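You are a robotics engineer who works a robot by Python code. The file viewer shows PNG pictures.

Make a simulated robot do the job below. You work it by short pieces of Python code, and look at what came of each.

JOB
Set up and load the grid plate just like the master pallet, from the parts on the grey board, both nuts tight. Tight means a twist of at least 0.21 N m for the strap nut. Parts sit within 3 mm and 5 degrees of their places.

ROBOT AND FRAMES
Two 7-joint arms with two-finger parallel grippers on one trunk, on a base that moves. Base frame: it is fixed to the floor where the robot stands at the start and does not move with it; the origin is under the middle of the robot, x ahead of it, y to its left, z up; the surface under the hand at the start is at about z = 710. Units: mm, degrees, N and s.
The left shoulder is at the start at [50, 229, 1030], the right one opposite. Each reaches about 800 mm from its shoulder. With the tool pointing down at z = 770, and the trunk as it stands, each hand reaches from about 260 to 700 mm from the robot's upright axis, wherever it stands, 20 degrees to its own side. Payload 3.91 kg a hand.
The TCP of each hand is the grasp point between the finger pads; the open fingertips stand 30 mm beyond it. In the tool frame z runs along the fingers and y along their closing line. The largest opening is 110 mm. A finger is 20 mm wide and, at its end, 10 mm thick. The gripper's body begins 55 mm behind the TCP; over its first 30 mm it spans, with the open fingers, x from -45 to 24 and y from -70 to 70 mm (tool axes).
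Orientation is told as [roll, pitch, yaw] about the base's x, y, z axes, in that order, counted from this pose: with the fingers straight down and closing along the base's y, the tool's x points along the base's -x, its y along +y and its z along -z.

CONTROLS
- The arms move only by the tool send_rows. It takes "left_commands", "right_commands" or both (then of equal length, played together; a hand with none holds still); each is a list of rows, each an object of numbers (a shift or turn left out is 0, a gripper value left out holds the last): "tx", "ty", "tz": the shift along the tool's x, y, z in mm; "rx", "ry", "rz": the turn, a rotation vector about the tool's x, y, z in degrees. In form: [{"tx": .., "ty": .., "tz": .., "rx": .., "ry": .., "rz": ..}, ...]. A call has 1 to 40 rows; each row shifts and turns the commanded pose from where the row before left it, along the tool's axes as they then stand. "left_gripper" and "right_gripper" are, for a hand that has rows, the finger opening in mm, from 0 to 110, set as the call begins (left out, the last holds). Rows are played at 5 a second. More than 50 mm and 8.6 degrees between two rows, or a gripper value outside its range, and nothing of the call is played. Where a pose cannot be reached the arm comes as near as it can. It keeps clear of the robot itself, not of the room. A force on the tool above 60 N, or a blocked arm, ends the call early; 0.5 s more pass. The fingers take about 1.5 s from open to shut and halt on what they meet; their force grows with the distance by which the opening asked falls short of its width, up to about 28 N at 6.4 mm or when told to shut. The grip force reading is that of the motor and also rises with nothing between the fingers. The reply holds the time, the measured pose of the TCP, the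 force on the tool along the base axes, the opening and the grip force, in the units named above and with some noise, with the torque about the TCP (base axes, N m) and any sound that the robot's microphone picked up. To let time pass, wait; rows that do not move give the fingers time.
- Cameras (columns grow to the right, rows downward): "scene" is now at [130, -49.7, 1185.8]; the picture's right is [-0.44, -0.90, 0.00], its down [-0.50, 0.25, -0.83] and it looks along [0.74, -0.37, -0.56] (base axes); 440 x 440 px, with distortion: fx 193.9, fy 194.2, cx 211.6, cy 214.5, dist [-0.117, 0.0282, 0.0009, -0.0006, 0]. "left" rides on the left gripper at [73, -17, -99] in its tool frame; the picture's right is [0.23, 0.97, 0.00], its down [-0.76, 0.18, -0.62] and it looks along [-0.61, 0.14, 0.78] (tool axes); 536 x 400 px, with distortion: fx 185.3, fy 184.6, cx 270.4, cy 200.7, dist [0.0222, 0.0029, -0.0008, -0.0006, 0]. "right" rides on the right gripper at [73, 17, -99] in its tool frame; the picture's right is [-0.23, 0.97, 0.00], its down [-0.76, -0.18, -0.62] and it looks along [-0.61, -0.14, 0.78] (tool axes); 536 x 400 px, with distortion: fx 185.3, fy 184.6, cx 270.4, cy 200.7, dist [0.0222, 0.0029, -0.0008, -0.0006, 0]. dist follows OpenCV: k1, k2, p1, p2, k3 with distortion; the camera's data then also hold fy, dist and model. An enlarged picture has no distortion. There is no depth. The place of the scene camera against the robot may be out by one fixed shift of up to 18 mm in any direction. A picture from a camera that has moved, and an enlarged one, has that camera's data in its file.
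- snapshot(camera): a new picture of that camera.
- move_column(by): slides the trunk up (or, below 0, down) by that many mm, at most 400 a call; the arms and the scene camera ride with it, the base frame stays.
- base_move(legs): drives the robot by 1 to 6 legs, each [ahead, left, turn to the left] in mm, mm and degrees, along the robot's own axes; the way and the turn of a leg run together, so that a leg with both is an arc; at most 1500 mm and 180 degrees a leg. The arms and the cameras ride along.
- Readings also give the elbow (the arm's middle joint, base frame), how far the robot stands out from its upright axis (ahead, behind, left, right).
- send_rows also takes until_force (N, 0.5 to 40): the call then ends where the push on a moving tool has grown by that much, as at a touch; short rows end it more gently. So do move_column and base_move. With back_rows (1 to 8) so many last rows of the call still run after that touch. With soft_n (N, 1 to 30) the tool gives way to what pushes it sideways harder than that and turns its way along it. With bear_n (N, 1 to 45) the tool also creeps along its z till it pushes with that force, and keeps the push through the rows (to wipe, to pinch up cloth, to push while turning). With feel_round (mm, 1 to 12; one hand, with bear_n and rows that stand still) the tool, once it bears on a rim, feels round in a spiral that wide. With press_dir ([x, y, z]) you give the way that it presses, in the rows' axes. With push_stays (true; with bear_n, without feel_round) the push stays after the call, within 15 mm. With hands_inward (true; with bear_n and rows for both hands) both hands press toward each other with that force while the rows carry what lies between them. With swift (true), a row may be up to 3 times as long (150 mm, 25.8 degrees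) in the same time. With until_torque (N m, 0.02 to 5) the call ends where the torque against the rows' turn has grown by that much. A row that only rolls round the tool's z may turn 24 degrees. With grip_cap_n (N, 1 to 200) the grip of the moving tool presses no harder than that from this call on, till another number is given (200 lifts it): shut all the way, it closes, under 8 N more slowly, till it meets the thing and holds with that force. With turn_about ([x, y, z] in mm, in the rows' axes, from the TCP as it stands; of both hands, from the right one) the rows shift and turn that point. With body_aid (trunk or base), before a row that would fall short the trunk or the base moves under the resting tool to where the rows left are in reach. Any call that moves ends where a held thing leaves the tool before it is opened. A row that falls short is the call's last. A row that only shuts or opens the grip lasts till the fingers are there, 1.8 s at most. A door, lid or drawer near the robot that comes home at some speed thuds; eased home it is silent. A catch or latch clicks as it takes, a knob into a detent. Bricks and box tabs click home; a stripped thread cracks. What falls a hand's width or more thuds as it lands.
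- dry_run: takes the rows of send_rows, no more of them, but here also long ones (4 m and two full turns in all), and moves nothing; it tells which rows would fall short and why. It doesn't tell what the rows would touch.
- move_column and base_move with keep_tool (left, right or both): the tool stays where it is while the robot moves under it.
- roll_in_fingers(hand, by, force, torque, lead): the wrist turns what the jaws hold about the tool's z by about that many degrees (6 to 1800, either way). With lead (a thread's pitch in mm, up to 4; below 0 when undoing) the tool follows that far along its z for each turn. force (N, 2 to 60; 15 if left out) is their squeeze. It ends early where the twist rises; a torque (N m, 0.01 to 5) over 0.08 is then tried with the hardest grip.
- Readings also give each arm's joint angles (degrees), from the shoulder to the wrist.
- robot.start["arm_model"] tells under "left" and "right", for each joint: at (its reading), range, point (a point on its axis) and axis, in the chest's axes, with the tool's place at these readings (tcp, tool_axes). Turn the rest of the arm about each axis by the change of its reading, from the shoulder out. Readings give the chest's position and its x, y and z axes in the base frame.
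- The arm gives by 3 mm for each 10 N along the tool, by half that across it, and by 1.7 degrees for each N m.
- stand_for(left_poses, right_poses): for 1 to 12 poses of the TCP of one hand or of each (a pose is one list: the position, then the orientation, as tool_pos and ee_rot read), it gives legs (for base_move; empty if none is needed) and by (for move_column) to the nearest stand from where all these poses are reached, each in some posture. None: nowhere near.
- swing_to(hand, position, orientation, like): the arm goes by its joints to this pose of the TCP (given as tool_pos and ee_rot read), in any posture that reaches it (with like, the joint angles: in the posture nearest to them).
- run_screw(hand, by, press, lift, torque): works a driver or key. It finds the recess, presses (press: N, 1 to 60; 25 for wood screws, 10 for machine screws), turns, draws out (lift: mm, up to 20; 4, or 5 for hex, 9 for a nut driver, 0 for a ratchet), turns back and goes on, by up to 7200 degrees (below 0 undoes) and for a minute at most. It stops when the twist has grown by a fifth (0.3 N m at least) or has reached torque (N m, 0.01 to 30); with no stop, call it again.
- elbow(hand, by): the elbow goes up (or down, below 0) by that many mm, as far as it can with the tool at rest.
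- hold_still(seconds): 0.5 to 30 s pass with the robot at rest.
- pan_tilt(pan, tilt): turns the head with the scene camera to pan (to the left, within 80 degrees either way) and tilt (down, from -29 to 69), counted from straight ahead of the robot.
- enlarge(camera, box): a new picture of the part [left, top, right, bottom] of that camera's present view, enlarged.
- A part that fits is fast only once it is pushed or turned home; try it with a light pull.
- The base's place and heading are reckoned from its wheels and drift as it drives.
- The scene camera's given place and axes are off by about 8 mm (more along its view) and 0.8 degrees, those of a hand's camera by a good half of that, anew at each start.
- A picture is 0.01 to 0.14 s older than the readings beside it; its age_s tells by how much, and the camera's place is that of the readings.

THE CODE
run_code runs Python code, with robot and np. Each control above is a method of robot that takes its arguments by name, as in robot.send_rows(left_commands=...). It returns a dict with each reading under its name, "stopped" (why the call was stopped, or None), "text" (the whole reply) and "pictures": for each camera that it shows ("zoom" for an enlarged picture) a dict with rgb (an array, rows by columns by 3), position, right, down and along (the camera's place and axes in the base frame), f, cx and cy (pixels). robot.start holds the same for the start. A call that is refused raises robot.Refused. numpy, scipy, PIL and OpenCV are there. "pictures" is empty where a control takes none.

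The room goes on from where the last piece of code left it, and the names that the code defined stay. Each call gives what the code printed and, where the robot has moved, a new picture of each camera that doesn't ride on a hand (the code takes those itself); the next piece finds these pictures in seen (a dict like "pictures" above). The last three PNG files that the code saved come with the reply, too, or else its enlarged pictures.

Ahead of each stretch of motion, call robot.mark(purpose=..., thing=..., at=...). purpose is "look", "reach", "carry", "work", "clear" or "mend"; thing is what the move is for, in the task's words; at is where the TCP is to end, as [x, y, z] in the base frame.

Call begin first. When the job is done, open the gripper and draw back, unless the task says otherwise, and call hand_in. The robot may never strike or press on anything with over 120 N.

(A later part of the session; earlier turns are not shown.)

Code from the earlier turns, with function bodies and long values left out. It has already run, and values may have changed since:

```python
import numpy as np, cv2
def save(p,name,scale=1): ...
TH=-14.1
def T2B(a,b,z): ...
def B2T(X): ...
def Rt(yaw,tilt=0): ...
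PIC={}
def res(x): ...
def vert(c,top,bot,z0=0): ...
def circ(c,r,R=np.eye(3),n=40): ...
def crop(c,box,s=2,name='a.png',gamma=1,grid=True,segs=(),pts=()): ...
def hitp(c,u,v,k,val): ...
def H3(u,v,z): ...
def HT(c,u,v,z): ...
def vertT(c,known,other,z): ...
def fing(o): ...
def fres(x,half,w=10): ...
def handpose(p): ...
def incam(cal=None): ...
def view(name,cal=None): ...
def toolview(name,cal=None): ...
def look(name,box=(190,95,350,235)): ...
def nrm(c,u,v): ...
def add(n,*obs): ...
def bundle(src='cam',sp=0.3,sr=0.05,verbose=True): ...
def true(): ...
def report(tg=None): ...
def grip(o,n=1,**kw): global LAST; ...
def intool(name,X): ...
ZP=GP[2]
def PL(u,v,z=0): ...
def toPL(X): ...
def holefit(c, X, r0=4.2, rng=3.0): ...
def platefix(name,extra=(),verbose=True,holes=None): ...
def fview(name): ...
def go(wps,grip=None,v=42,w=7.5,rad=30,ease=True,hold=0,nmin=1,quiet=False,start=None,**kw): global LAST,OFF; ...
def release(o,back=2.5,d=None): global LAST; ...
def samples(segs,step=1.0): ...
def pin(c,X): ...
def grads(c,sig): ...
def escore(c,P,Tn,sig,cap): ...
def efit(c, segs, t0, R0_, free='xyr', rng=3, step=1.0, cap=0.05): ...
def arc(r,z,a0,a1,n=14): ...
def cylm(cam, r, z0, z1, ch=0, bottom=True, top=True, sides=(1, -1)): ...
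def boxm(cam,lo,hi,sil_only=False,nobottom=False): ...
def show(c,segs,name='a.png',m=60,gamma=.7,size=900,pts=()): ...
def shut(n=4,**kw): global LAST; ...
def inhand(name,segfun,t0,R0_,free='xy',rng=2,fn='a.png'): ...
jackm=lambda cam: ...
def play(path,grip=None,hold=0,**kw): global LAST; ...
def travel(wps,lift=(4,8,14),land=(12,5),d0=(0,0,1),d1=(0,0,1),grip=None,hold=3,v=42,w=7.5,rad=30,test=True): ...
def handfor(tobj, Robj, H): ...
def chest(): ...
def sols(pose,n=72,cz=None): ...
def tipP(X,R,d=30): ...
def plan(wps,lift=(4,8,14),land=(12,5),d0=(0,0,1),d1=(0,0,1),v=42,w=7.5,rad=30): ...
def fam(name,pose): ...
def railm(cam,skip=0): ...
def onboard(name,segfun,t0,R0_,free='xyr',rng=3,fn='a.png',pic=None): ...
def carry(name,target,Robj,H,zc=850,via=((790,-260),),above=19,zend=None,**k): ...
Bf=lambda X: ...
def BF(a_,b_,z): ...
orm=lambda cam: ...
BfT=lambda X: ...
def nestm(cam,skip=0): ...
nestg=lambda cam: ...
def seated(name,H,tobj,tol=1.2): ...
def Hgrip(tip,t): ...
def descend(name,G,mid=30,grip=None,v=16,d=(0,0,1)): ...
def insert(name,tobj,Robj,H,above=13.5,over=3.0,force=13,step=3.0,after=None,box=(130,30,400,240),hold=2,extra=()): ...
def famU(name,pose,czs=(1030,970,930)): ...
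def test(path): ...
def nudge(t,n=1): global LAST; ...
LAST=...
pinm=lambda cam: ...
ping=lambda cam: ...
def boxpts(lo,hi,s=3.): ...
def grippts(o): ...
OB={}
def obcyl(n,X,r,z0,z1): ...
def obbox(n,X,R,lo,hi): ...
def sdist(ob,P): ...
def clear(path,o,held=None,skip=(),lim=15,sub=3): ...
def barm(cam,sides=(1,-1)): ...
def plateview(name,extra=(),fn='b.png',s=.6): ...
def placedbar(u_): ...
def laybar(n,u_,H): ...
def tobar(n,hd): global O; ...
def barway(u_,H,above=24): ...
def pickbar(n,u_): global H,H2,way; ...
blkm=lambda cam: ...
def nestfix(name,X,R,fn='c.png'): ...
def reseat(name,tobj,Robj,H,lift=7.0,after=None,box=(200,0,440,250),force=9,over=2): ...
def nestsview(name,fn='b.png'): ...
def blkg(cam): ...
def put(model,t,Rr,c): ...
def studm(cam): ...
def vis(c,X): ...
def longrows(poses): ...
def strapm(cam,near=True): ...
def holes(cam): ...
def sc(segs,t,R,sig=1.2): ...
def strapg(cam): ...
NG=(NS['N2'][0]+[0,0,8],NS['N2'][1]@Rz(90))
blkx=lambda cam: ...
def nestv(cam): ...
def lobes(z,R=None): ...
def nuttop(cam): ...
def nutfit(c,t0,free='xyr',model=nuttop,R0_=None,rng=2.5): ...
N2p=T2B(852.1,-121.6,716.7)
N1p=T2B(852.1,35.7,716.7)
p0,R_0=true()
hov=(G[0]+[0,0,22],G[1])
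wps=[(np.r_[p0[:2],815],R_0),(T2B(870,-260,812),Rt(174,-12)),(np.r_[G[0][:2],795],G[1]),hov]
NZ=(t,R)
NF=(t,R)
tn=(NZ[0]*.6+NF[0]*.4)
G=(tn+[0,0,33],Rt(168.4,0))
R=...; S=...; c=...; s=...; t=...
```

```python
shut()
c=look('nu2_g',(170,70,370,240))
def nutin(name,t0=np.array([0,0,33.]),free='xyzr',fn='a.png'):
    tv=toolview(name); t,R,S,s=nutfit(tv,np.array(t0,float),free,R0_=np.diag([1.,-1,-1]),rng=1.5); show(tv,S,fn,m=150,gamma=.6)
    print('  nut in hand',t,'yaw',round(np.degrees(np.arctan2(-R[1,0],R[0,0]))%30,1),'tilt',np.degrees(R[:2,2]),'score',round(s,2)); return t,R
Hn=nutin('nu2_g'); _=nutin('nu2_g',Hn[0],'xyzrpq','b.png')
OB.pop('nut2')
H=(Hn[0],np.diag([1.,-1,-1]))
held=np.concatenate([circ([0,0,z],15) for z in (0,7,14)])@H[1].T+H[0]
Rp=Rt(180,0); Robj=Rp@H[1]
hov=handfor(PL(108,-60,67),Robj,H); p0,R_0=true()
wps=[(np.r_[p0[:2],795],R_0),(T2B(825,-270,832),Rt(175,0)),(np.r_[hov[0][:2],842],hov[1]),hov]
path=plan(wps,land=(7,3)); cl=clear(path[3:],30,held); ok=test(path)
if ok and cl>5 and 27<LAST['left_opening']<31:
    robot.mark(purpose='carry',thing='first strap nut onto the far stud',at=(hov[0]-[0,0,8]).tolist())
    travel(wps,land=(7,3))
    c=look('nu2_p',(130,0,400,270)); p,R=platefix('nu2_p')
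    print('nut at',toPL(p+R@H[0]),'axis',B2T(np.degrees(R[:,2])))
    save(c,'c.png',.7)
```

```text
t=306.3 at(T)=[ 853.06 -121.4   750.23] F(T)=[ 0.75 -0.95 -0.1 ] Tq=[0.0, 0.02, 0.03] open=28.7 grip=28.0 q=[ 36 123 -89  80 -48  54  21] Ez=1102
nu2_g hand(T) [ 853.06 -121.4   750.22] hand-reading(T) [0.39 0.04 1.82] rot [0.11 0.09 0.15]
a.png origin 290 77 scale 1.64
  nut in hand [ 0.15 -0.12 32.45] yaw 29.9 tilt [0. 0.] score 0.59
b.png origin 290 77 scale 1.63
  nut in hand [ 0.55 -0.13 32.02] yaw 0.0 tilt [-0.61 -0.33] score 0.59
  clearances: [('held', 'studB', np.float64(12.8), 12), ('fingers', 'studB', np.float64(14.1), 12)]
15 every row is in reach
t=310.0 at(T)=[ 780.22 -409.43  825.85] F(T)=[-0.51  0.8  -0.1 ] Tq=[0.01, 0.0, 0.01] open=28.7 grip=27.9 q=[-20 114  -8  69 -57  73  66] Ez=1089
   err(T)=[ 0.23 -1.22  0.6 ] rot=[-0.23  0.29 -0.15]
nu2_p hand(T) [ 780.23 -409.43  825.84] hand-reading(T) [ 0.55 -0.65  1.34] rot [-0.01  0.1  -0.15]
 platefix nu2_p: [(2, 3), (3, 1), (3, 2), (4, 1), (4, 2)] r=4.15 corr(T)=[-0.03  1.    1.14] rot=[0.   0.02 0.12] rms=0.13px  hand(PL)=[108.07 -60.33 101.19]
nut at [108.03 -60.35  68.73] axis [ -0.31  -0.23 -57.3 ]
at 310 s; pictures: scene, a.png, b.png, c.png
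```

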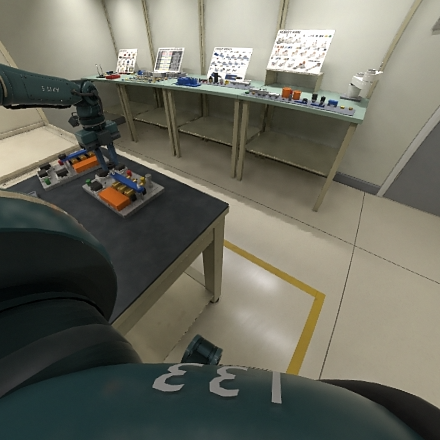

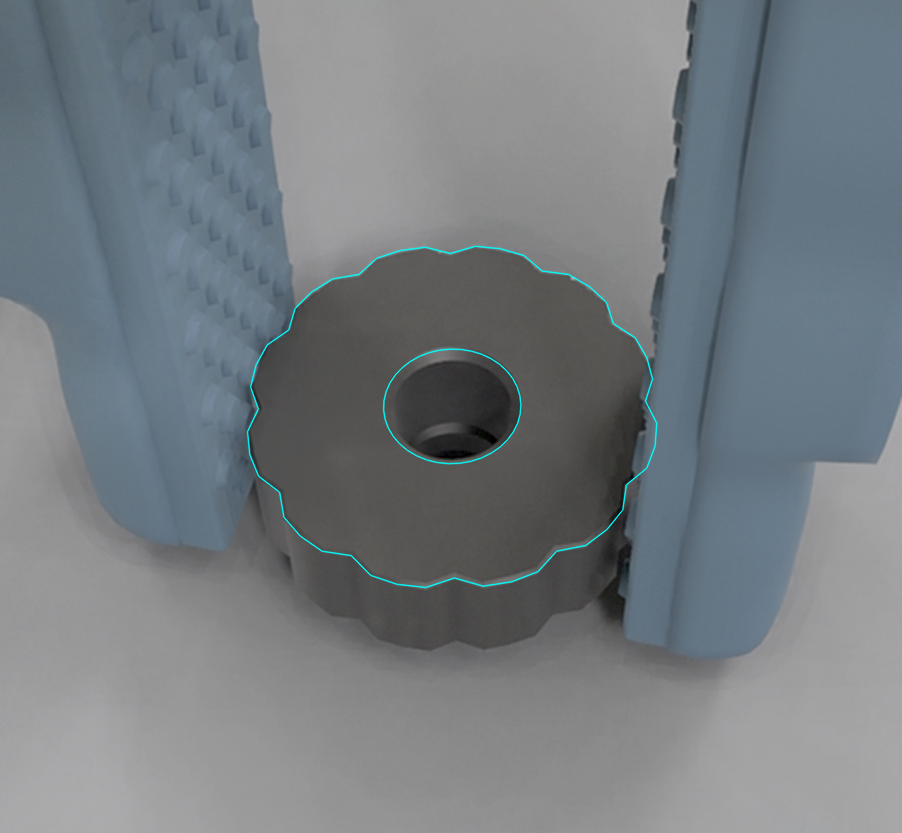

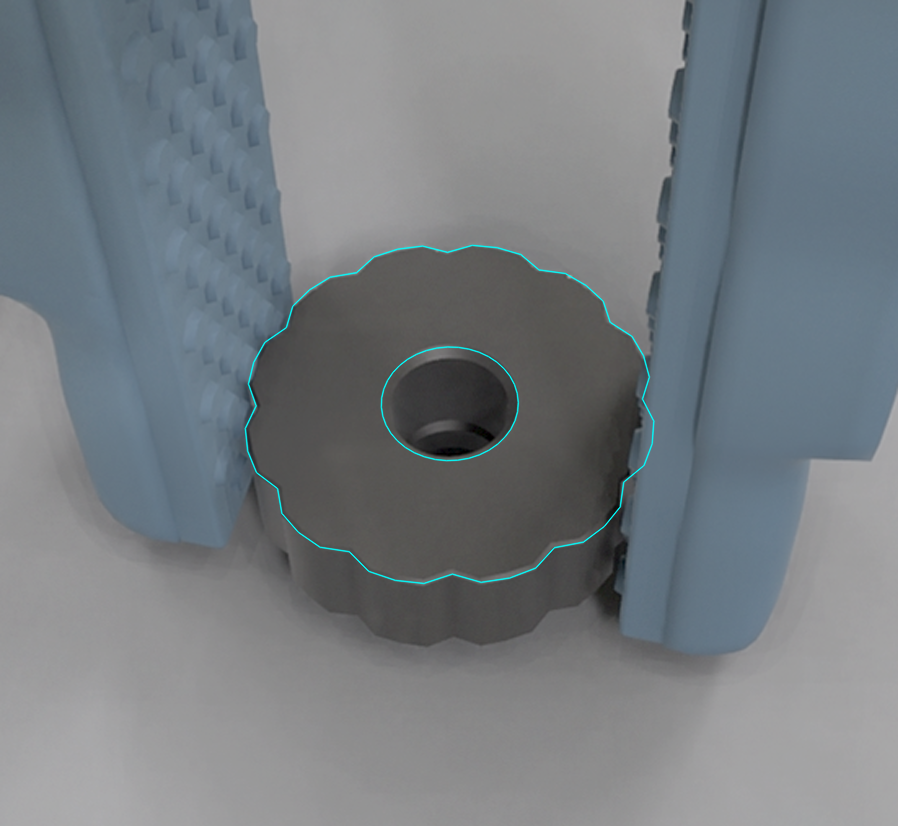

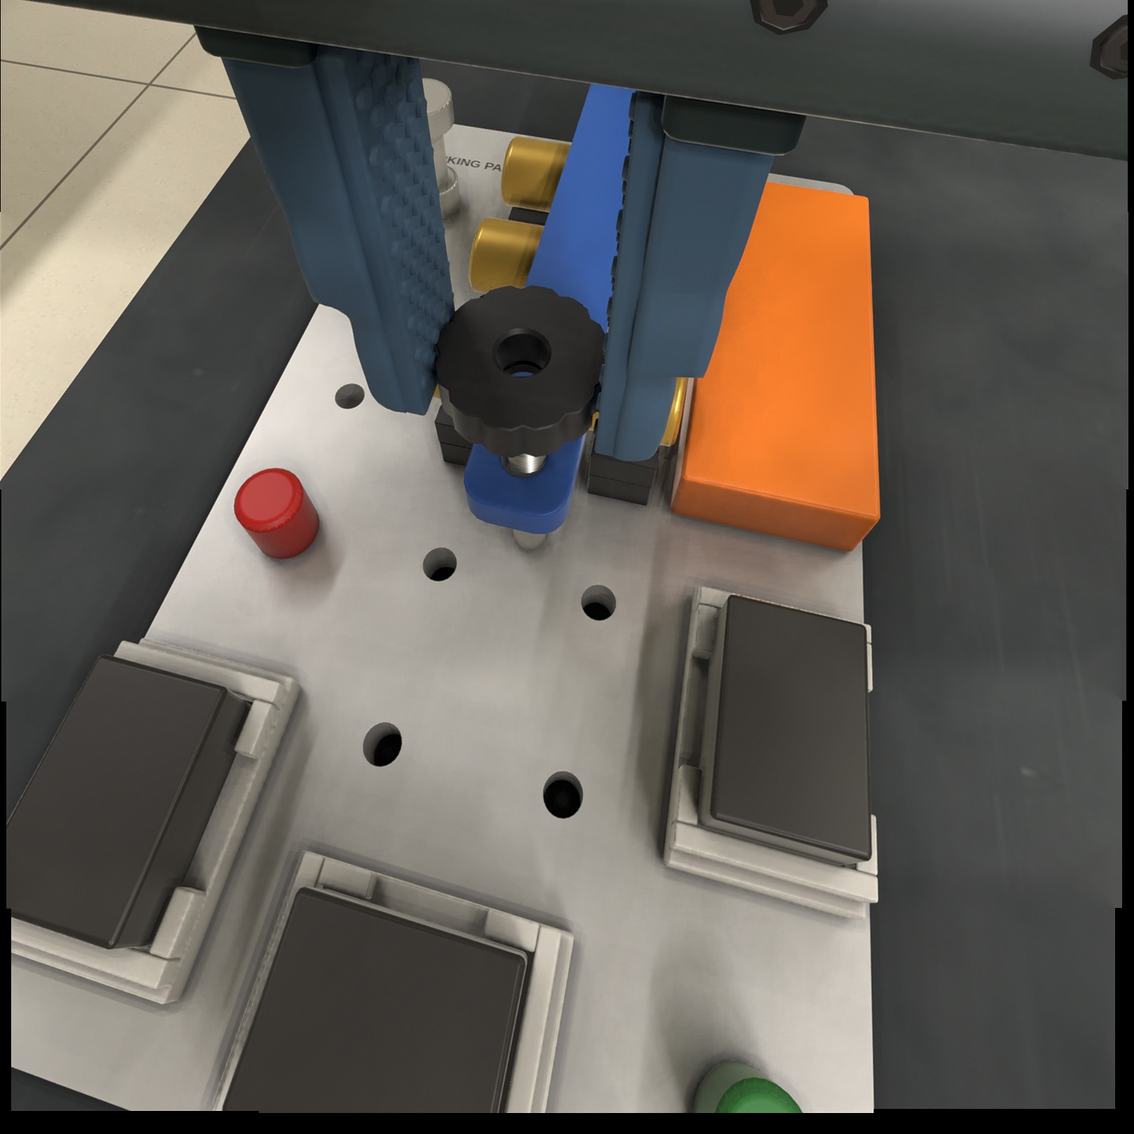

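```python
H=(np.array([-0.1,-0.05,32.85]),np.diag([1.,-1,-1]))
st=PIC['nu2_p']['fix']
ps=[handfor(PL(108,-60,z),Robj,H) for z in (65,62.5,61,59.5,58,56.5,55,53.5,52)]
play([st]+ps,hold=2,until_force=4); report()
c=look('nu2_q',(130,0,400,270)); p,R=platefix('nu2_q')
Hq=nutin('nu2_q',H[0],'xyzr','b.png')
print('nut at',toPL(p+R@H[0]),'axis',B2T(np.degrees(R[:,2])))
_=crop(c,(500,330,1000,830),2,'a.png',gamma=.6)
```

```text
t=312.4 at(T)=[ 781.18 -407.43  809.45] F(T)=[0.41 0.   0.5 ] Tq=[-0.01, 0.01, -0.01] open=28.7 grip=28.0 q=[-22 113  -8  69 -57  71  66] Ez=1084
nu2_q hand(T) [ 781.18 -407.43  809.46] hand-reading(T) [ 1.8   1.01 -0.04] rot [ 0.02  0.03 -0.02]
 platefix nu2_q: [(2, 3), (3, 1), (3, 2), (4, 1), (4, 2)] r=4.14 corr(T)=[-0.98 -0.67  1.51] rot=[-0.04  0.04 -0.  ] rms=0.12px  hand(PL)=[108.07 -60.    85.17]
b.png origin 471 257 scale 1.65
  nut in hand [-0.64  0.25 33.54] yaw 0.0 tilt [0. 0.] score 0.62
nut at [108.04 -59.91  52.32] axis [  0.13   0.08 -57.29]
a.png origin 500 330 scale 2
at 312 s; pictures: scene, b.png, a.png
```

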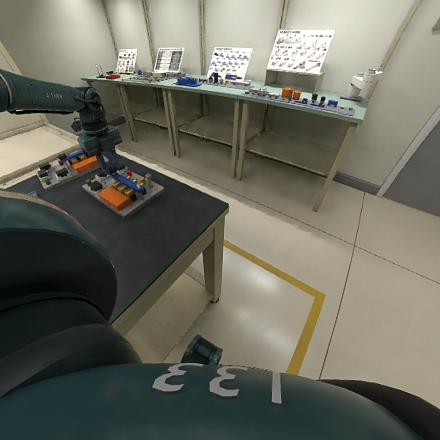

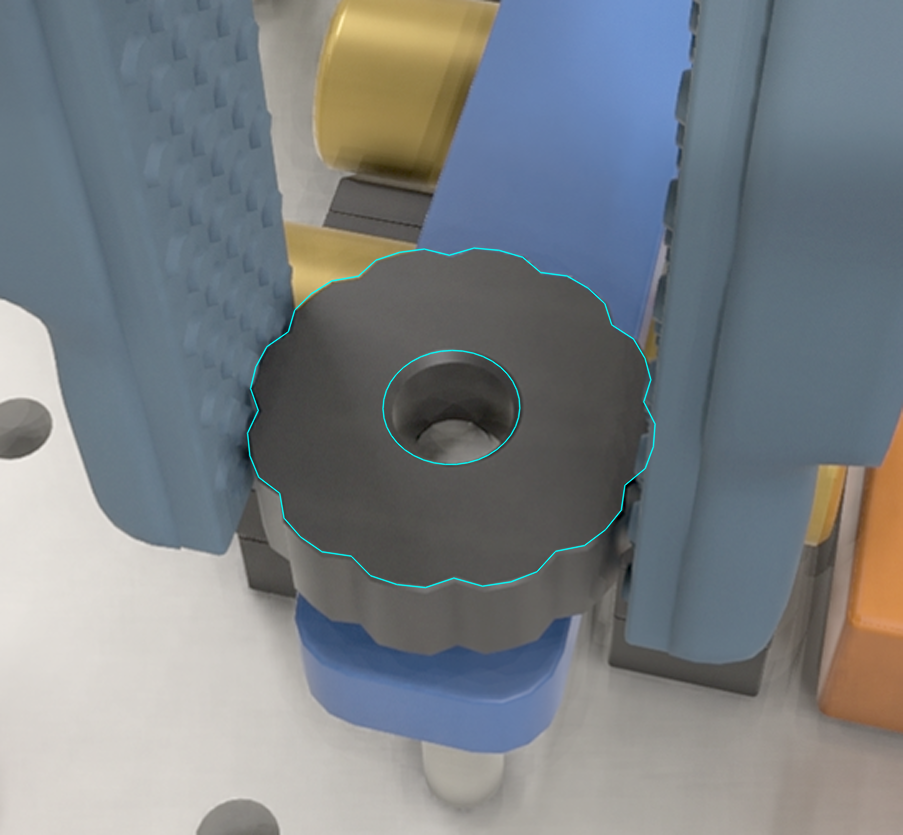

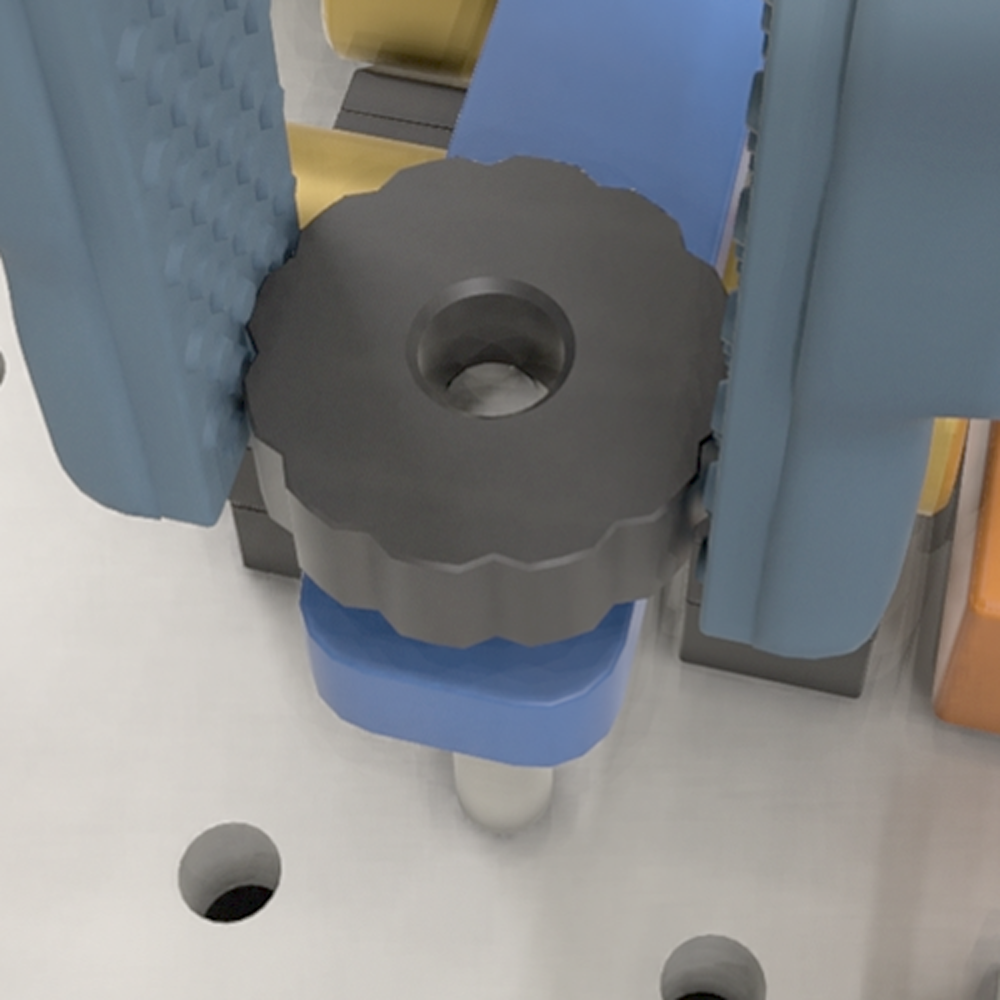

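```python
LAST=robot.send_rows(left_commands=[{'tz':1.0}]*8+[{'tx':0}]*2,until_force=3); report()
c=look('nu2_r',(130,0,400,270)); p,R=platefix('nu2_r')
Hq=nutin('nu2_r',H[0],'xyzr','b.png')
print('nut at',toPL(p+R@H[0]),'axis',B2T(np.degrees(R[:,2])))
```

```text
t=313.9 at(T)=[ 781.3  -408.04  808.33] F(T)=[0.73 1.21 0.  ] Tq=[-0.02, -0.03, 0.0] open=28.7 grip=27.8 q=[-22 113  -8  70 -57  71  66] Ez=1086
   STOPPED: stopped in row 5 (left hand): the force on the tool changed by as much as was asked; the commanded pose now lies on the row's line, as far along as the tool got
   ["stopped in row 5 (left hand): the force on the tool changed by as much as was asked; the commanded pose now lies on the row's line, as far along as the tool got"]
nu2_r hand(T) [ 781.3  -408.03  808.32] hand-reading(T) [2.21 0.48 1.62] rot [-0.04  0.16 -0.09]
 platefix nu2_r: [(2, 3), (3, 1), (3, 2), (4, 1), (4, 2)] r=4.17 corr(T)=[-0.98 -0.09  0.22] rot=[-0.01  0.02  0.06] rms=0.09px  hand(PL)=[108.19 -60.03  82.75]
b.png origin 471 257 scale 1.65
  nut in hand [-0.61  0.24 33.61] yaw 29.9 tilt [0. 0.] score 0.63
nut at [108.11 -59.97  49.9 ] axis [  0.04   0.01 -57.3 ]
at 314 s; pictures: scene, b.png
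```

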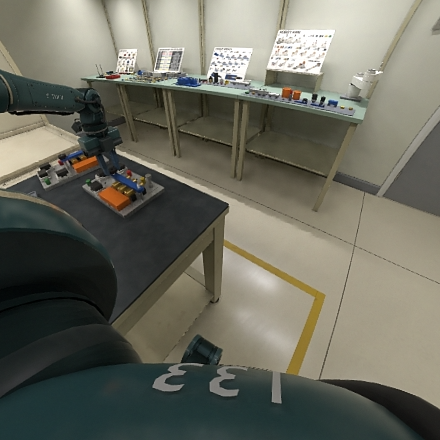

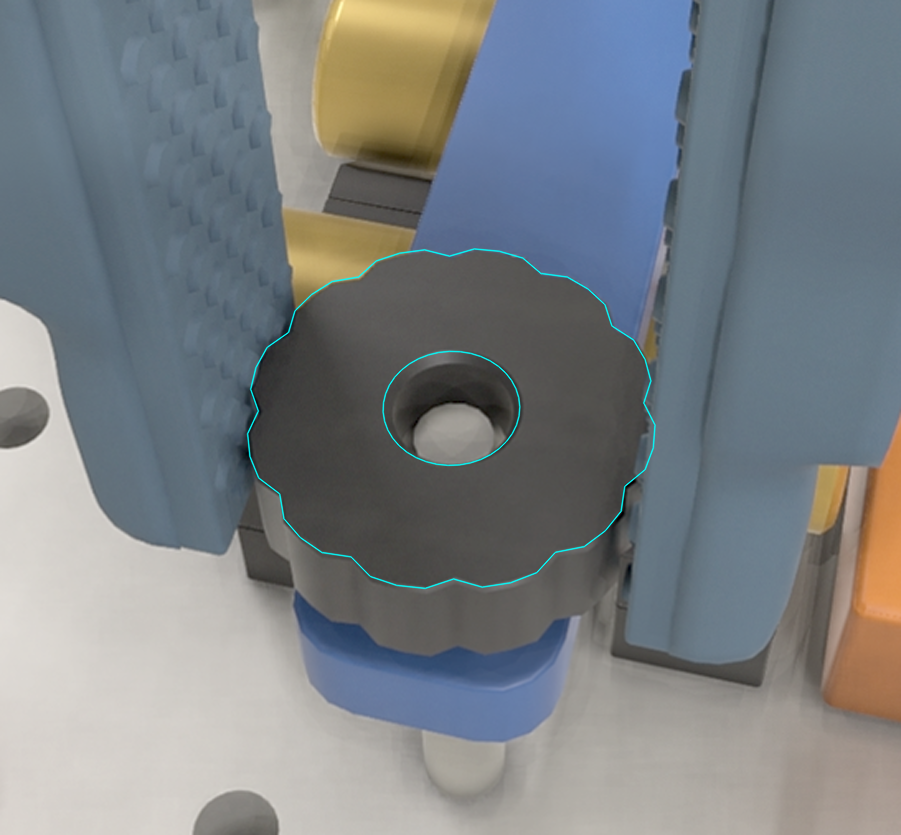

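```python
def nutz(name,stud,z0,fn='a.png',pic=None):
    import io,contextlib
    c=pic or fview(name); X=PL(stud[0],stud[1],0)
    with contextlib.redirect_stdout(io.StringIO()):
        t,R,S,s=nutfit(c,X+[0,0,z0],'xyr',rng=3)
        top=t+[0,0,14]; d=top-c['position']
        # slide along the ray to the stud's axis
        k=((X-c['position'])[:2]@d[:2])/(d[:2]@d[:2]); top2=c['position']+k*d
        t,R,S=efit(c,nuttop(None),top2-[0,0,14],R,'xyr',0,step=.5)
        t3,R3,_=efit(c,nuttop(None),t,R,'xyzr',0,step=.5)
        cam=c['position']-X; az=np.degrees(np.arctan2(cam[1],cam[0]))
        ts,_,S2=efit(c,[arc(3,60,az+90,az+270)],X,np.eye(3),'xy',1,step=.25)
    show(c,S+S2,fn,m=120,gamma=.6)
    print('  nut bottom on axis',toPL(t),'free fit',toPL(t3),'yaw',round((np.degrees(np.arctan2(R[1,0],R[0,0]))-TH)%30,1),'stud tip',toPL(ts),'score',round(s,2))
    return toPL(t)[2]
nutz('nu2_r',(108,-60),49.5,'b.png')
robot.mark(purpose='work',thing='screw the first strap nut down',at=(true()[0]-[0,0,4]).tolist())
LAST=robot.roll_in_fingers(hand='left',by=720,force=15,lead=1.25); report(); print(LAST['text'])
c=look('nu2_s',(130,0,400,270)); p,R=platefix('nu2_s'); print('yaw',np.degrees(np.arctan2(-R[1,0],-R[0,0]))-TH)
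nutz('nu2_s',(108,-60),47)
```

```text
b.png origin 500 286 scale 1.84
  nut bottom on axis [108.02 -60.14  49.9 ] free fit [107.57 -60.23  49.15] yaw 0.0 stud tip [108.08 -60.     0.  ] score 0.62
t=352.8 at(T)=[ 779.22 -407.39  804.88] F(T)=[ 0.02  0.32 -0.6 ] Tq=[0.02, 0.03, -0.01] open=45.1 grip=0.1 q=[ -20  105    2   70  -70   78 -110] Ez=1047
   ['fingers rolled: 720.0', 'strokes: 5']
clock: 352.8
left_tool_pos: [655.9, -585.9, 803.4]
left_ee_rot: [-0.6, -0.1, -14.2]
left_force: [0.1, 0.3, -0.6]
left_mean force: [0.06, -0.15, -0.12]
left_wrist_torque: [0.02, 0.03, -0.01]
left_opening: 45.1
left_finger_force: 0.1
left_joint angles: [-20.1, 105.1, 2.0, 70.1, -69.9, 77.5, -110.2]
left_elbow: [606.5, -294.5, 1047.4]
right_tool_pos: [-304.6, -317.0, 1014.8]
right_ee_rot: [0.0, 0.0, -103.2]
right_force: [0.1, 0.3, -0.7]
right_mean force: [0.01, -0.44, -0.07]
right_wrist_torque: [0.01, -0.02, -0.01]
right_opening: 110.0
right_finger_force: 0.1
right_joint angles: [-1.3, 118.8, 27.8, 111.3, -53.1, 100.8, -147.4]
right_elbow: [-383.4, -34.0, 1139.7]
trunk travel left (down, up): [-201.0, 302.0]
robot x, y, heading: [112.9, -76.6, -103.1]
stands out: [427.0, 295.0, 688.0, 570.0]
chest position: [113.6, -77.7, 980.3]
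chest axes: [[-0.2274, -0.9738, 0.0], [0.9738, -0.2274, 0.0], [0.0, 0.0, 1.0]]
head pan, tilt: [35.0, 45.0]
stops so far: 1
fingers rolled: 720.0
strokes: 5
nu2_s hand(T) [ 779.23 -407.39  804.88] hand-reading(T) [0.35 1.07 1.48] rot [ 0.18 -0.03  0.01]
 platefix nu2_s: [(2, 3), (3, 2), (4, 2)] r=4.16 corr(T)=[ 0.81 -0.32  0.87] rot=[ 0.   -0.03 -0.04] rms=0.07px  hand(PL)=[107.9  -59.61  79.96]
yaw -0.12627355187096256
a.png origin 501 286 scale 1.84
  nut bottom on axis [107.93 -59.93  47.58] free fit [107.61 -60.05  47.97] yaw 0.4 stud tip [108.17 -59.9    0.  ] score 0.71
at 353 s; pictures: scene, b.png, a.png
```

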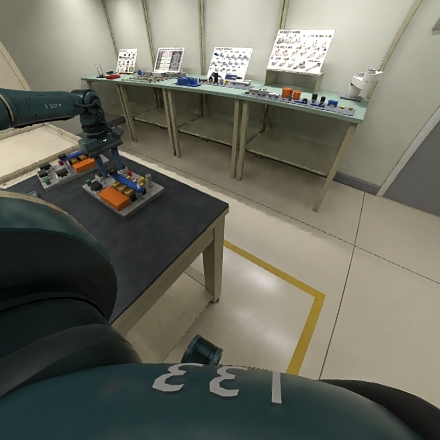

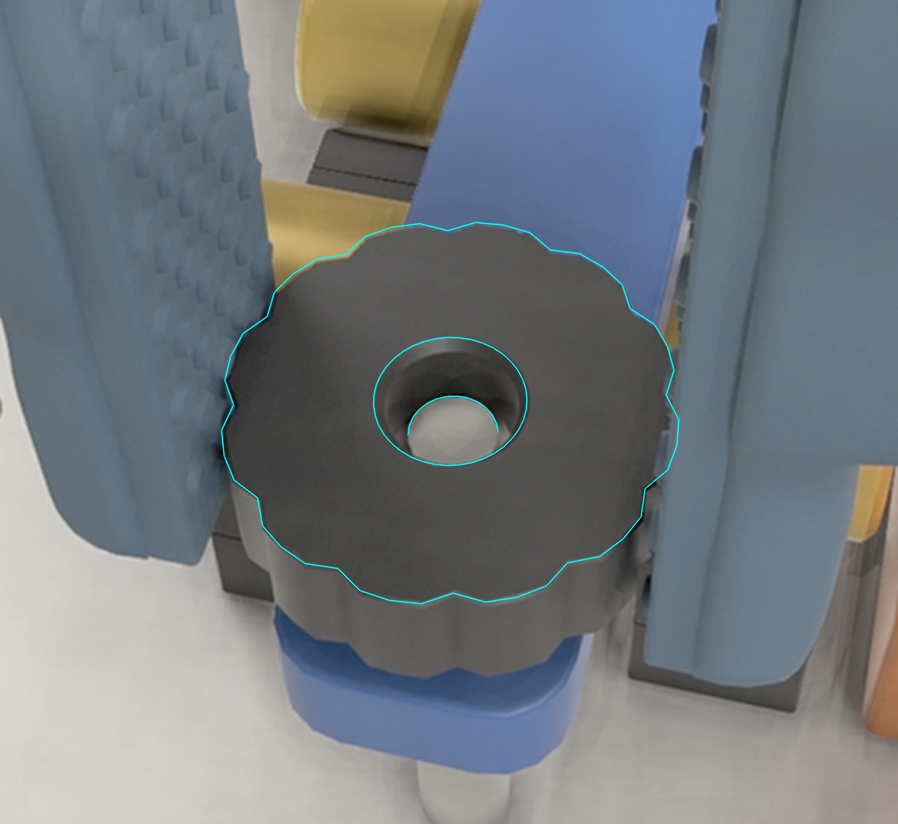

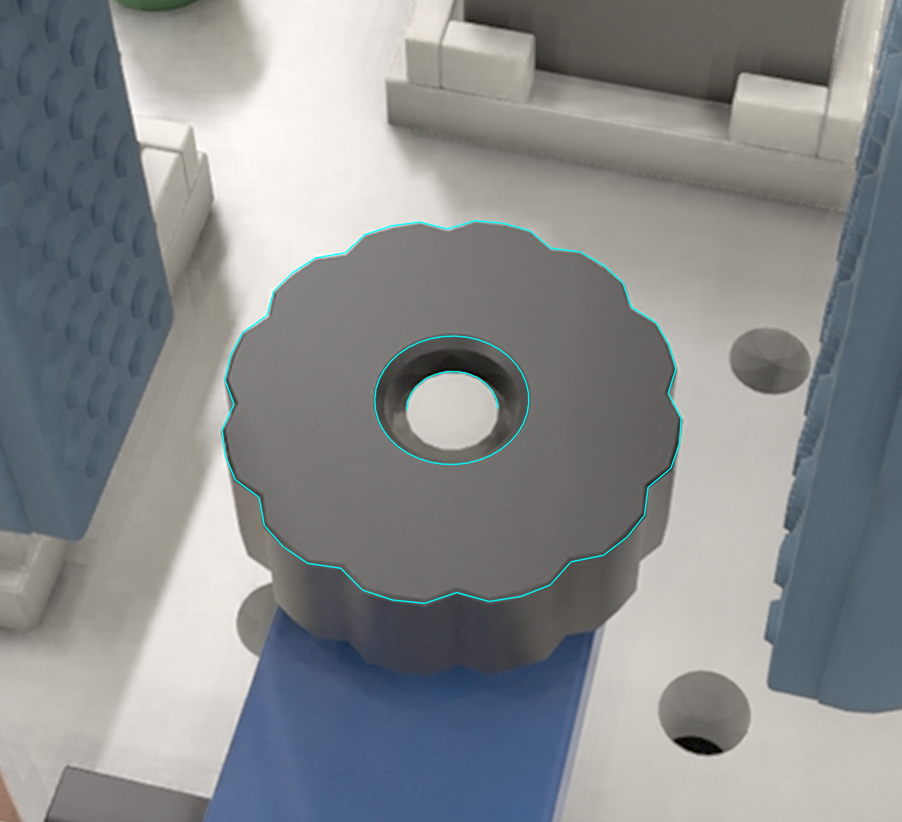

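```python
LAST=robot.roll_in_fingers(hand='left',by=730,force=15,lead=1.25); report()
c=look('nu2_t',(130,0,400,300)); p,R=platefix('nu2_t'); print('yaw',np.degrees(np.arctan2(-R[1,0],-R[0,0]))-TH)
nutz('nu2_t',(108,-60),45); save(c,'b.png',.7)
```

```text
t=399.6 at(T)=[ 779.5  -406.81  802.94] F(T)=[ 0.51 -1.21  0.8 ] Tq=[0.01, 0.0, 0.01] open=45.1 grip=0.0 q=[ -21  105    3   70  -70   78 -121] Ez=1049
   ['fingers rolled: 730.0', 'strokes: 5']
nu2_t hand(T) [ 779.5  -406.82  802.95] hand-reading(T) [0.41 2.52 0.45] rot [ 0.08 -0.06  0.06]
 platefix nu2_t: [(2, 3), (3, 1), (3, 2), (4, 1), (4, 2)] r=4.17 corr(T)=[ 0.81 -1.12  0.6 ] rot=[-0.01 -0.05 -0.01] rms=0.11px  hand(PL)=[108.18 -59.84  77.75]
yaw -10.549814358997216
a.png origin 501 468 scale 1.84
  nut bottom on axis [107.98 -60.    44.67] free fit [107.72 -60.02  45.1 ] yaw 21.9 stud tip [108.03 -60.01   0.  ] score 0.73
at 400 s; pictures: scene, a.png, b.png
```

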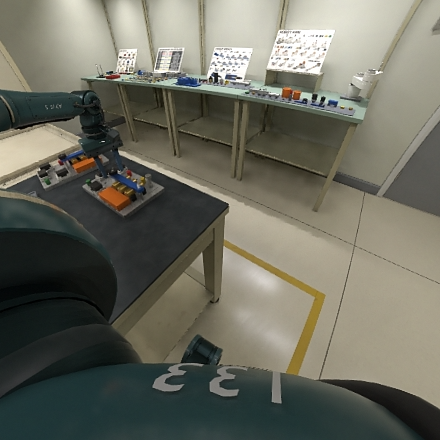

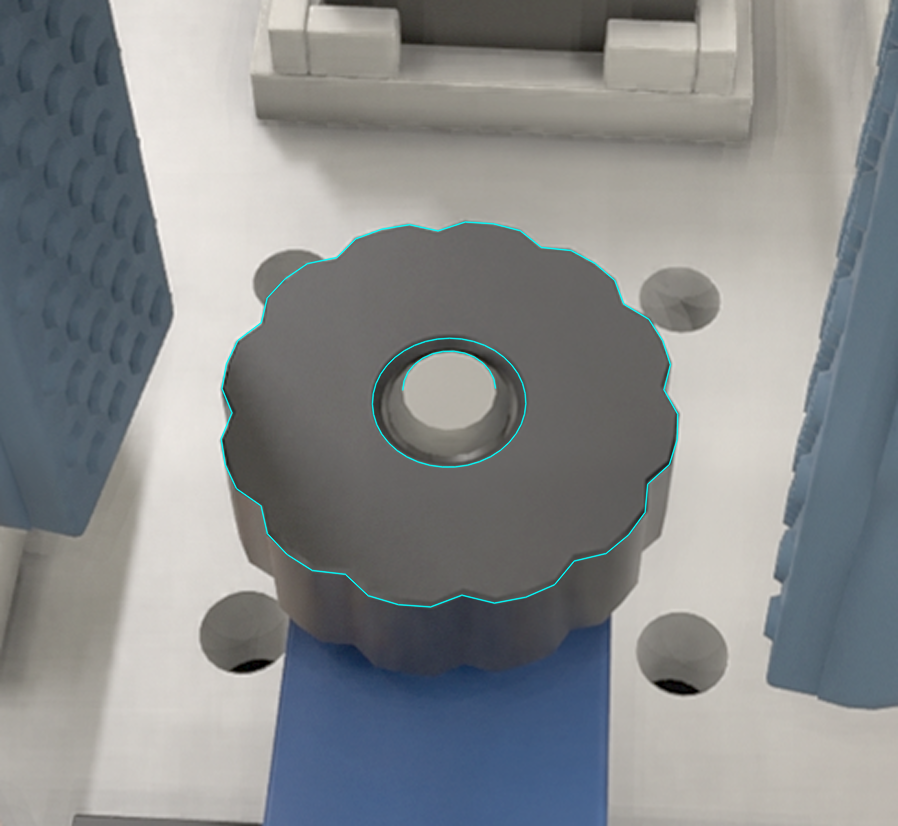

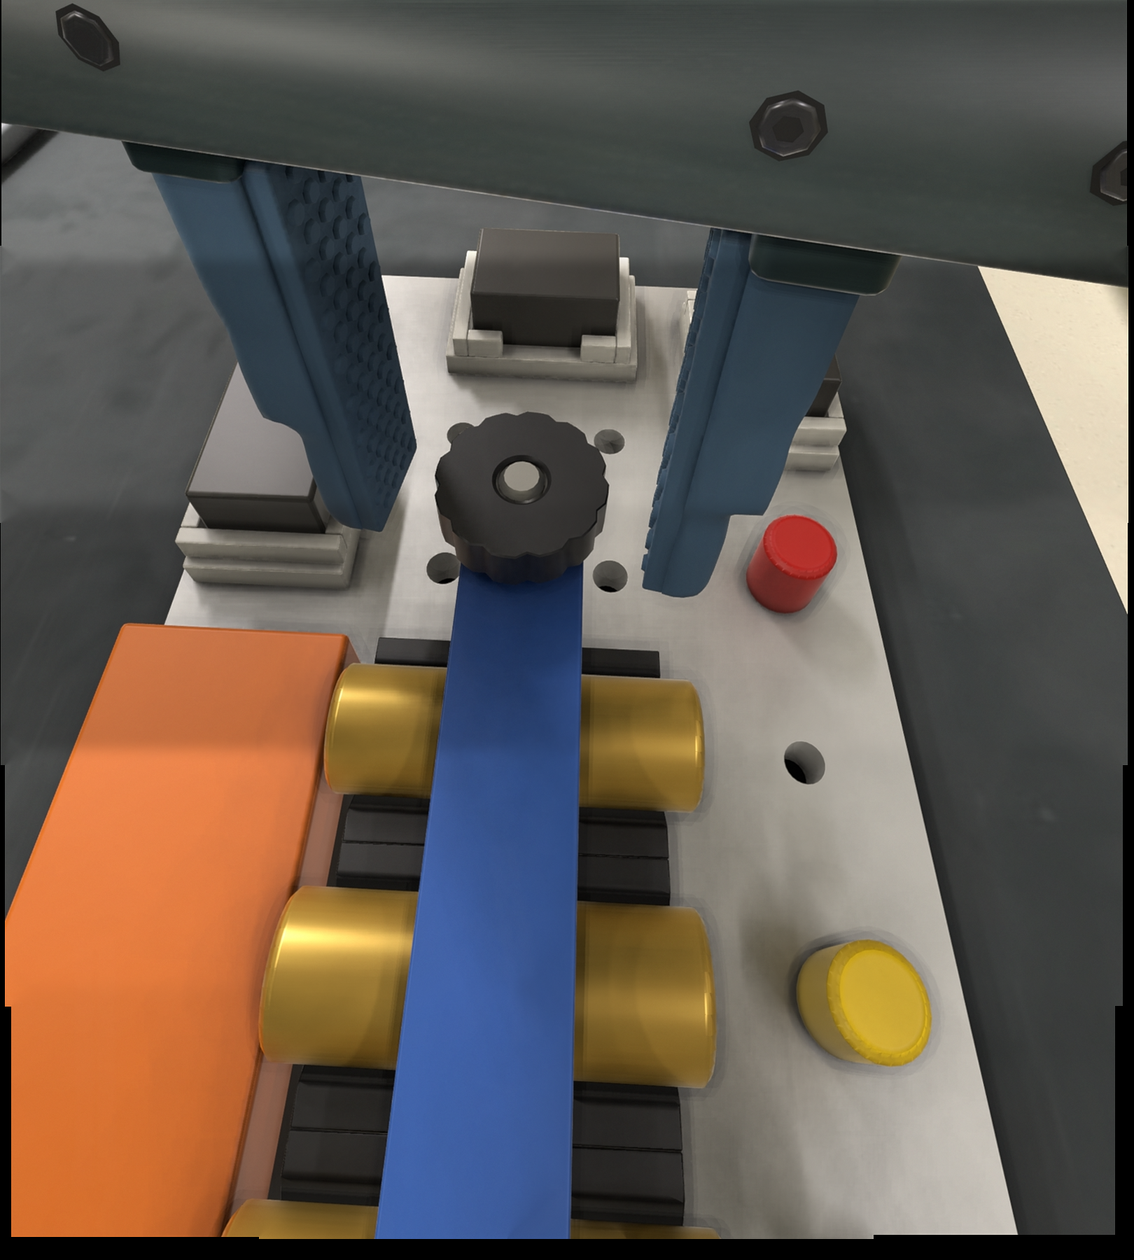

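```python
OB['nutB']=('c',PL(108,-60,0)[:2],15,ZP+44.7,ZP+59)
p0,R_0=true()
G=(N1p+[0,0,33],Rt(84.8,0)); hov=(G[0]+[0,0,22],G[1])
wps=[(np.r_[p0[:2],830],R_0),(T2B(825,-230,826),Rt(30,0)),(np.r_[G[0][:2],797],Rt(80,0)),hov]
path=plan(wps,land=(8,4)); cl=clear(path[3:],45,skip=('board',)); ok=test(path)
P=(PL(-28,-60,60+33),Rt(180,0))
seq=wps[:-1]+[G,(np.r_[G[0][:2],795],G[1]),(T2B(760,-200,825),Rt(135,0)),(P[0]+[0,0,18],P[1]),P,(P[0],Rt(90,0)),(P[0],Rt(0,0)),(P[0]-[0,0,15],Rt(90,0))]
tx=robot.dry_run(left_commands=longrows(seq))['text']; print(tx[:400])
if ok and cl>4 and 'every row is in reach' in tx:
    robot.mark(purpose='reach',thing='second strap nut',at=G[0].tolist())
    travel(wps,land=(8,4))
    c=look('nu1_h',(170,70,370,240))
    t,R,S,s=nutfit(c,N1p,'xyzr'); print(B2T(t),(np.degrees(np.arctan2(R[1,0],R[0,0]))-TH)%30,s); NZ=(t,R)
    t,R,S,s=nutfit(c,N1p,'xyr'); print(B2T(t),(np.degrees(np.arctan2(R[1,0],R[0,0]))-TH)%30,s); NF=(t,R)
    _=show(c,S,'a.png',m=200,gamma=.6)
```

```text
clearances: [('fingers', 'nut1', np.float64(13.1), 17), ('fingers', 'studB', np.float64(13.2), 1), ('fingers', 'nutB', np.float64(14.5), 2)]
20 every row is in reach
every row is in reach
t=404.2 at(T)=[852.28  35.54 770.67] F(T)=[0.7  0.07 0.6 ] Tq=[0.0, 0.03, 0.0] open=45.1 grip=0.1 q=[  45  133 -109   75  -37   55  -88] Ez=1121
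   err(T)=[ 0.18 -0.16 -1.03] rot=[-0.08 -0.15  0.18]
nu1_h hand(T) [852.29  35.55 770.66] hand-reading(T) [1.24 1.91 0.76] rot [-0.02  0.16  0.08]
[852.15  36.08 716.97] 24.584259520345498 0.6818709599321772
[852.12  36.22 716.7 ] 24.69189396483619 0.6800397349613152
a.png origin 256 115 scale 1.45
at 404 s; pictures: scene, a.png
```

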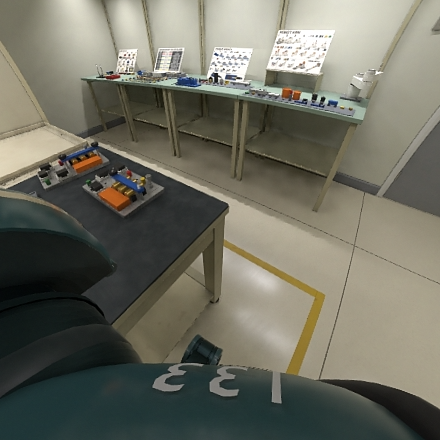

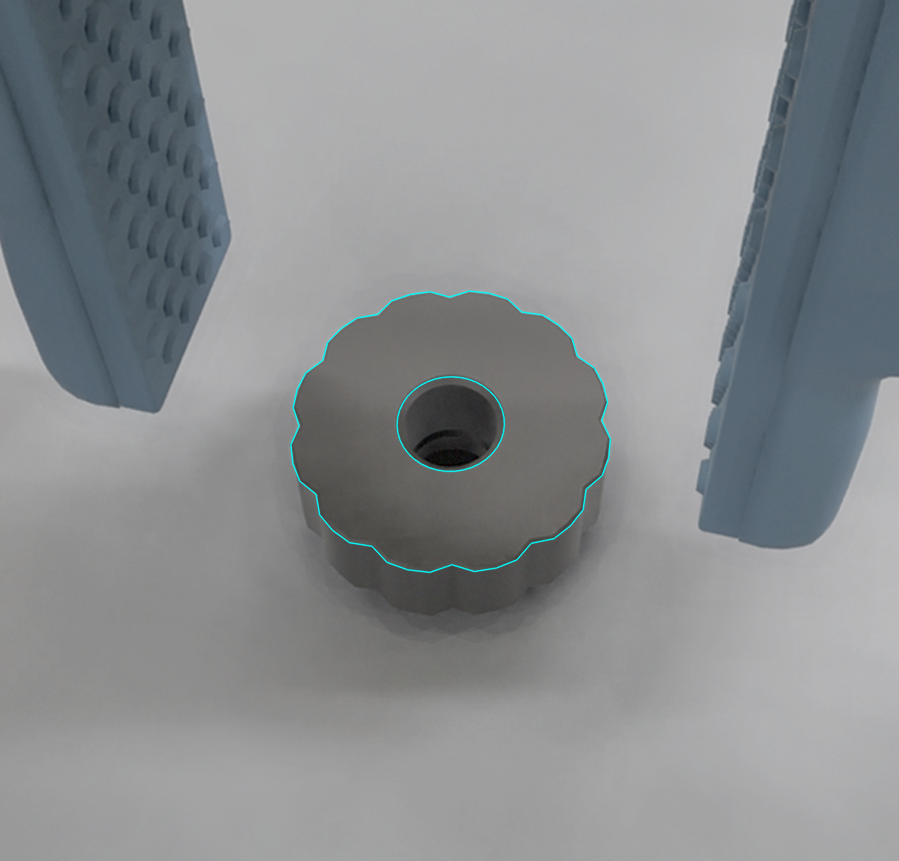

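```python
tn=(NZ[0]*.6+NF[0]*.4)
G=(tn+[0,0,33],Rt(84.7,0))
if descend('nu1_h',G,mid=10,grip=40):
    c=look('nu1_0',(170,70,370,240))
    ph,Rh=handpose(PIC['nu1_0']); e=[]
    for fr in ('xyzr','xyr'):
        t,R,S,s=nutfit(c,tn,fr); e.append(Rh.T@(t-ph)); print(fr,B2T(t),'in tool',e[-1],s,'tilt',B2T(np.degrees(Rh[:,2])))
    e=np.mean(e,0)
    if abs(e[0])<0.8 and abs(e[1])<1.5:
        shut(); c=look('nu1_g',(170,70,370,240)); Hn=nutin('nu1_g')
    else: _=show(c,S,'a.png',m=200,gamma=.6)
```

```text
t=405.2 at(T)=[852.95  35.88 750.64] F(T)=[ 0.53 -0.07 -0.2 ] Tq=[-0.01, 0.0, 0.06] open=40.2 grip=0.1 q=[  47  131 -112   75  -38   53  -88] Ez=1106
   err(T)=[ 0.82 -0.26  0.78] rot=[ 0.2  -0.07  0.02]
nu1_0 hand(T) [852.95  35.88 750.65] hand-reading(T) [3.05 0.56 0.95] rot [-0.01 -0.05  0.02]
xyzr [853.24  35.68 717.12] in tool [ 0.29 -0.27 33.53] 0.6792191399610136 tilt [  0.07   0.2  -57.29]
xyr [853.2   35.84 716.86] in tool [ 0.13 -0.22 33.78] 0.6770008980498124 tilt [  0.07   0.2  -57.29]
t=406.6 at(T)=[852.85  35.85 750.54] F(T)=[ 0.41 -0.41  0.3 ] Tq=[-0.03, -0.04, -0.01] open=28.8 grip=28.3 q=[  47  131 -112   75  -38   53  -88] Ez=1106
nu1_g hand(T) [852.86  35.85 750.55] hand-reading(T) [3.05 0.56 0.85] rot [-0.01 -0.05  0.01]
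a.png origin 292 81 scale 1.65
  nut in hand [-0.84  0.32 34.63] yaw 0.9 tilt [0. 0.] score 0.63
at 407 s; pictures: scene, a.png
```

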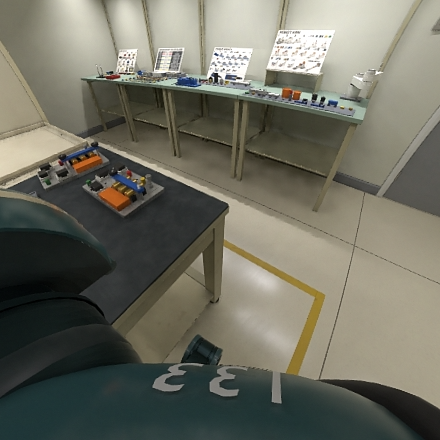

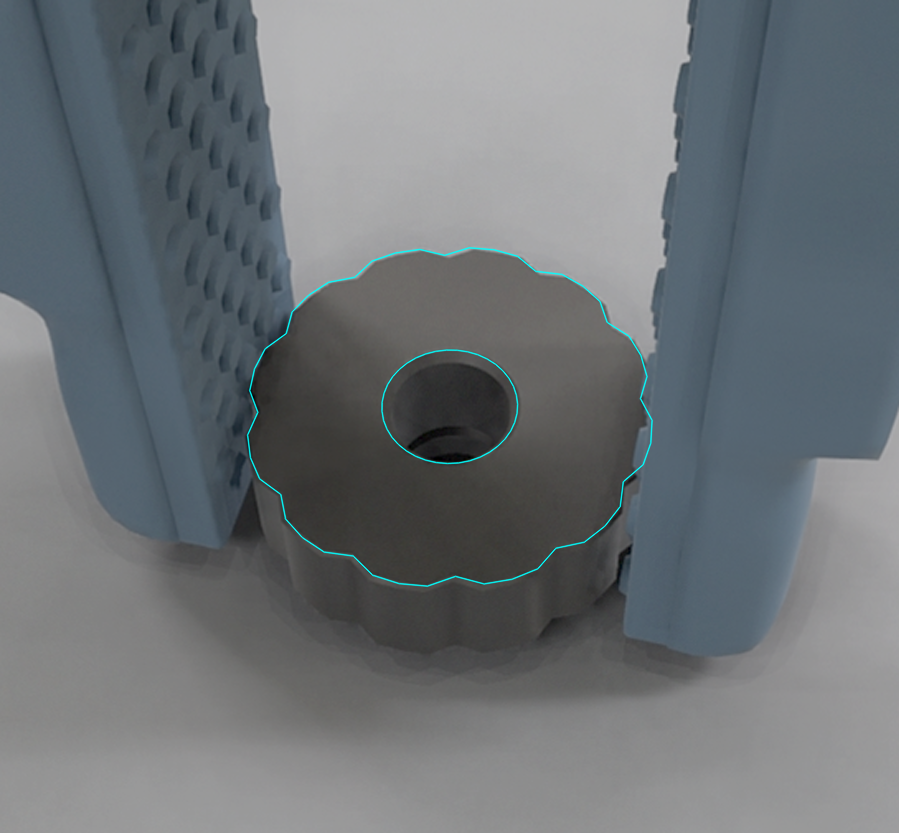

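```python
Hn=nutin('nu1_g',[0,0,33.5],'xyr','b.png')
H=(Hn[0],np.diag([1.,-1,-1])); OB.pop('nut1',None)
held=np.concatenate([circ([0,0,z],15) for z in (0,7,14)])@H[1].T+H[0]
Rp=Rt(180,0); Robj=Rp@H[1]
hov=handfor(PL(-28,-60,68),Robj,H); p0,R_0=true()
wps=[(np.r_[p0[:2],792],R_0),(T2B(755,-210,825),Rt(135,0)),(np.r_[hov[0][:2],843],Rt(178,0)),hov]
path=plan(wps,land=(7,3)); cl=clear(path[3:],30,held); ok=test(path)
if ok and cl>5:
    robot.mark(purpose='carry',thing='second strap nut onto the near stud',at=(hov[0]-[0,0,18]).tolist())
    travel(wps,land=(7,3))
    c=look('nu1_p',(130,0,400,270))
    try:
        p,R=platefix('nu1_p'); print('nut at',toPL(p+R@H[0]),'axis',B2T(np.degrees(R[:,2])))
    except Exception as e: print('no holes',e)
    save(c,'c.png',.7)
```

```text
b.png origin 291 80 scale 1.64
  nut in hand [-0.14  0.03 33.5 ] yaw 0.1 tilt [0. 0.] score 0.58
  clearances: [('held', 'studA', np.float64(13.3), 17)]
20 every row is in reach
t=411.3 at(T)=[ 642.42 -407.85  827.72] F(T)=[-0.15 -0.24 -0.2 ] Tq=[0.01, 0.0, -0.03] open=28.8 grip=28.4 q=[-14 134 -21 100 -44  54  80] Ez=1183
   err(T)=[-1.86  0.44  0.42] rot=[-0.25  0.03 -0.19]
nu1_p hand(T) [ 642.42 -407.85  827.72] hand-reading(T) [2.52 0.67 0.82] rot [-0.14  0.07  0.11]
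no holes operands could not be broadcast together with shapes (0,) (3,)
at 411 s; pictures: scene, b.png, c.png
```

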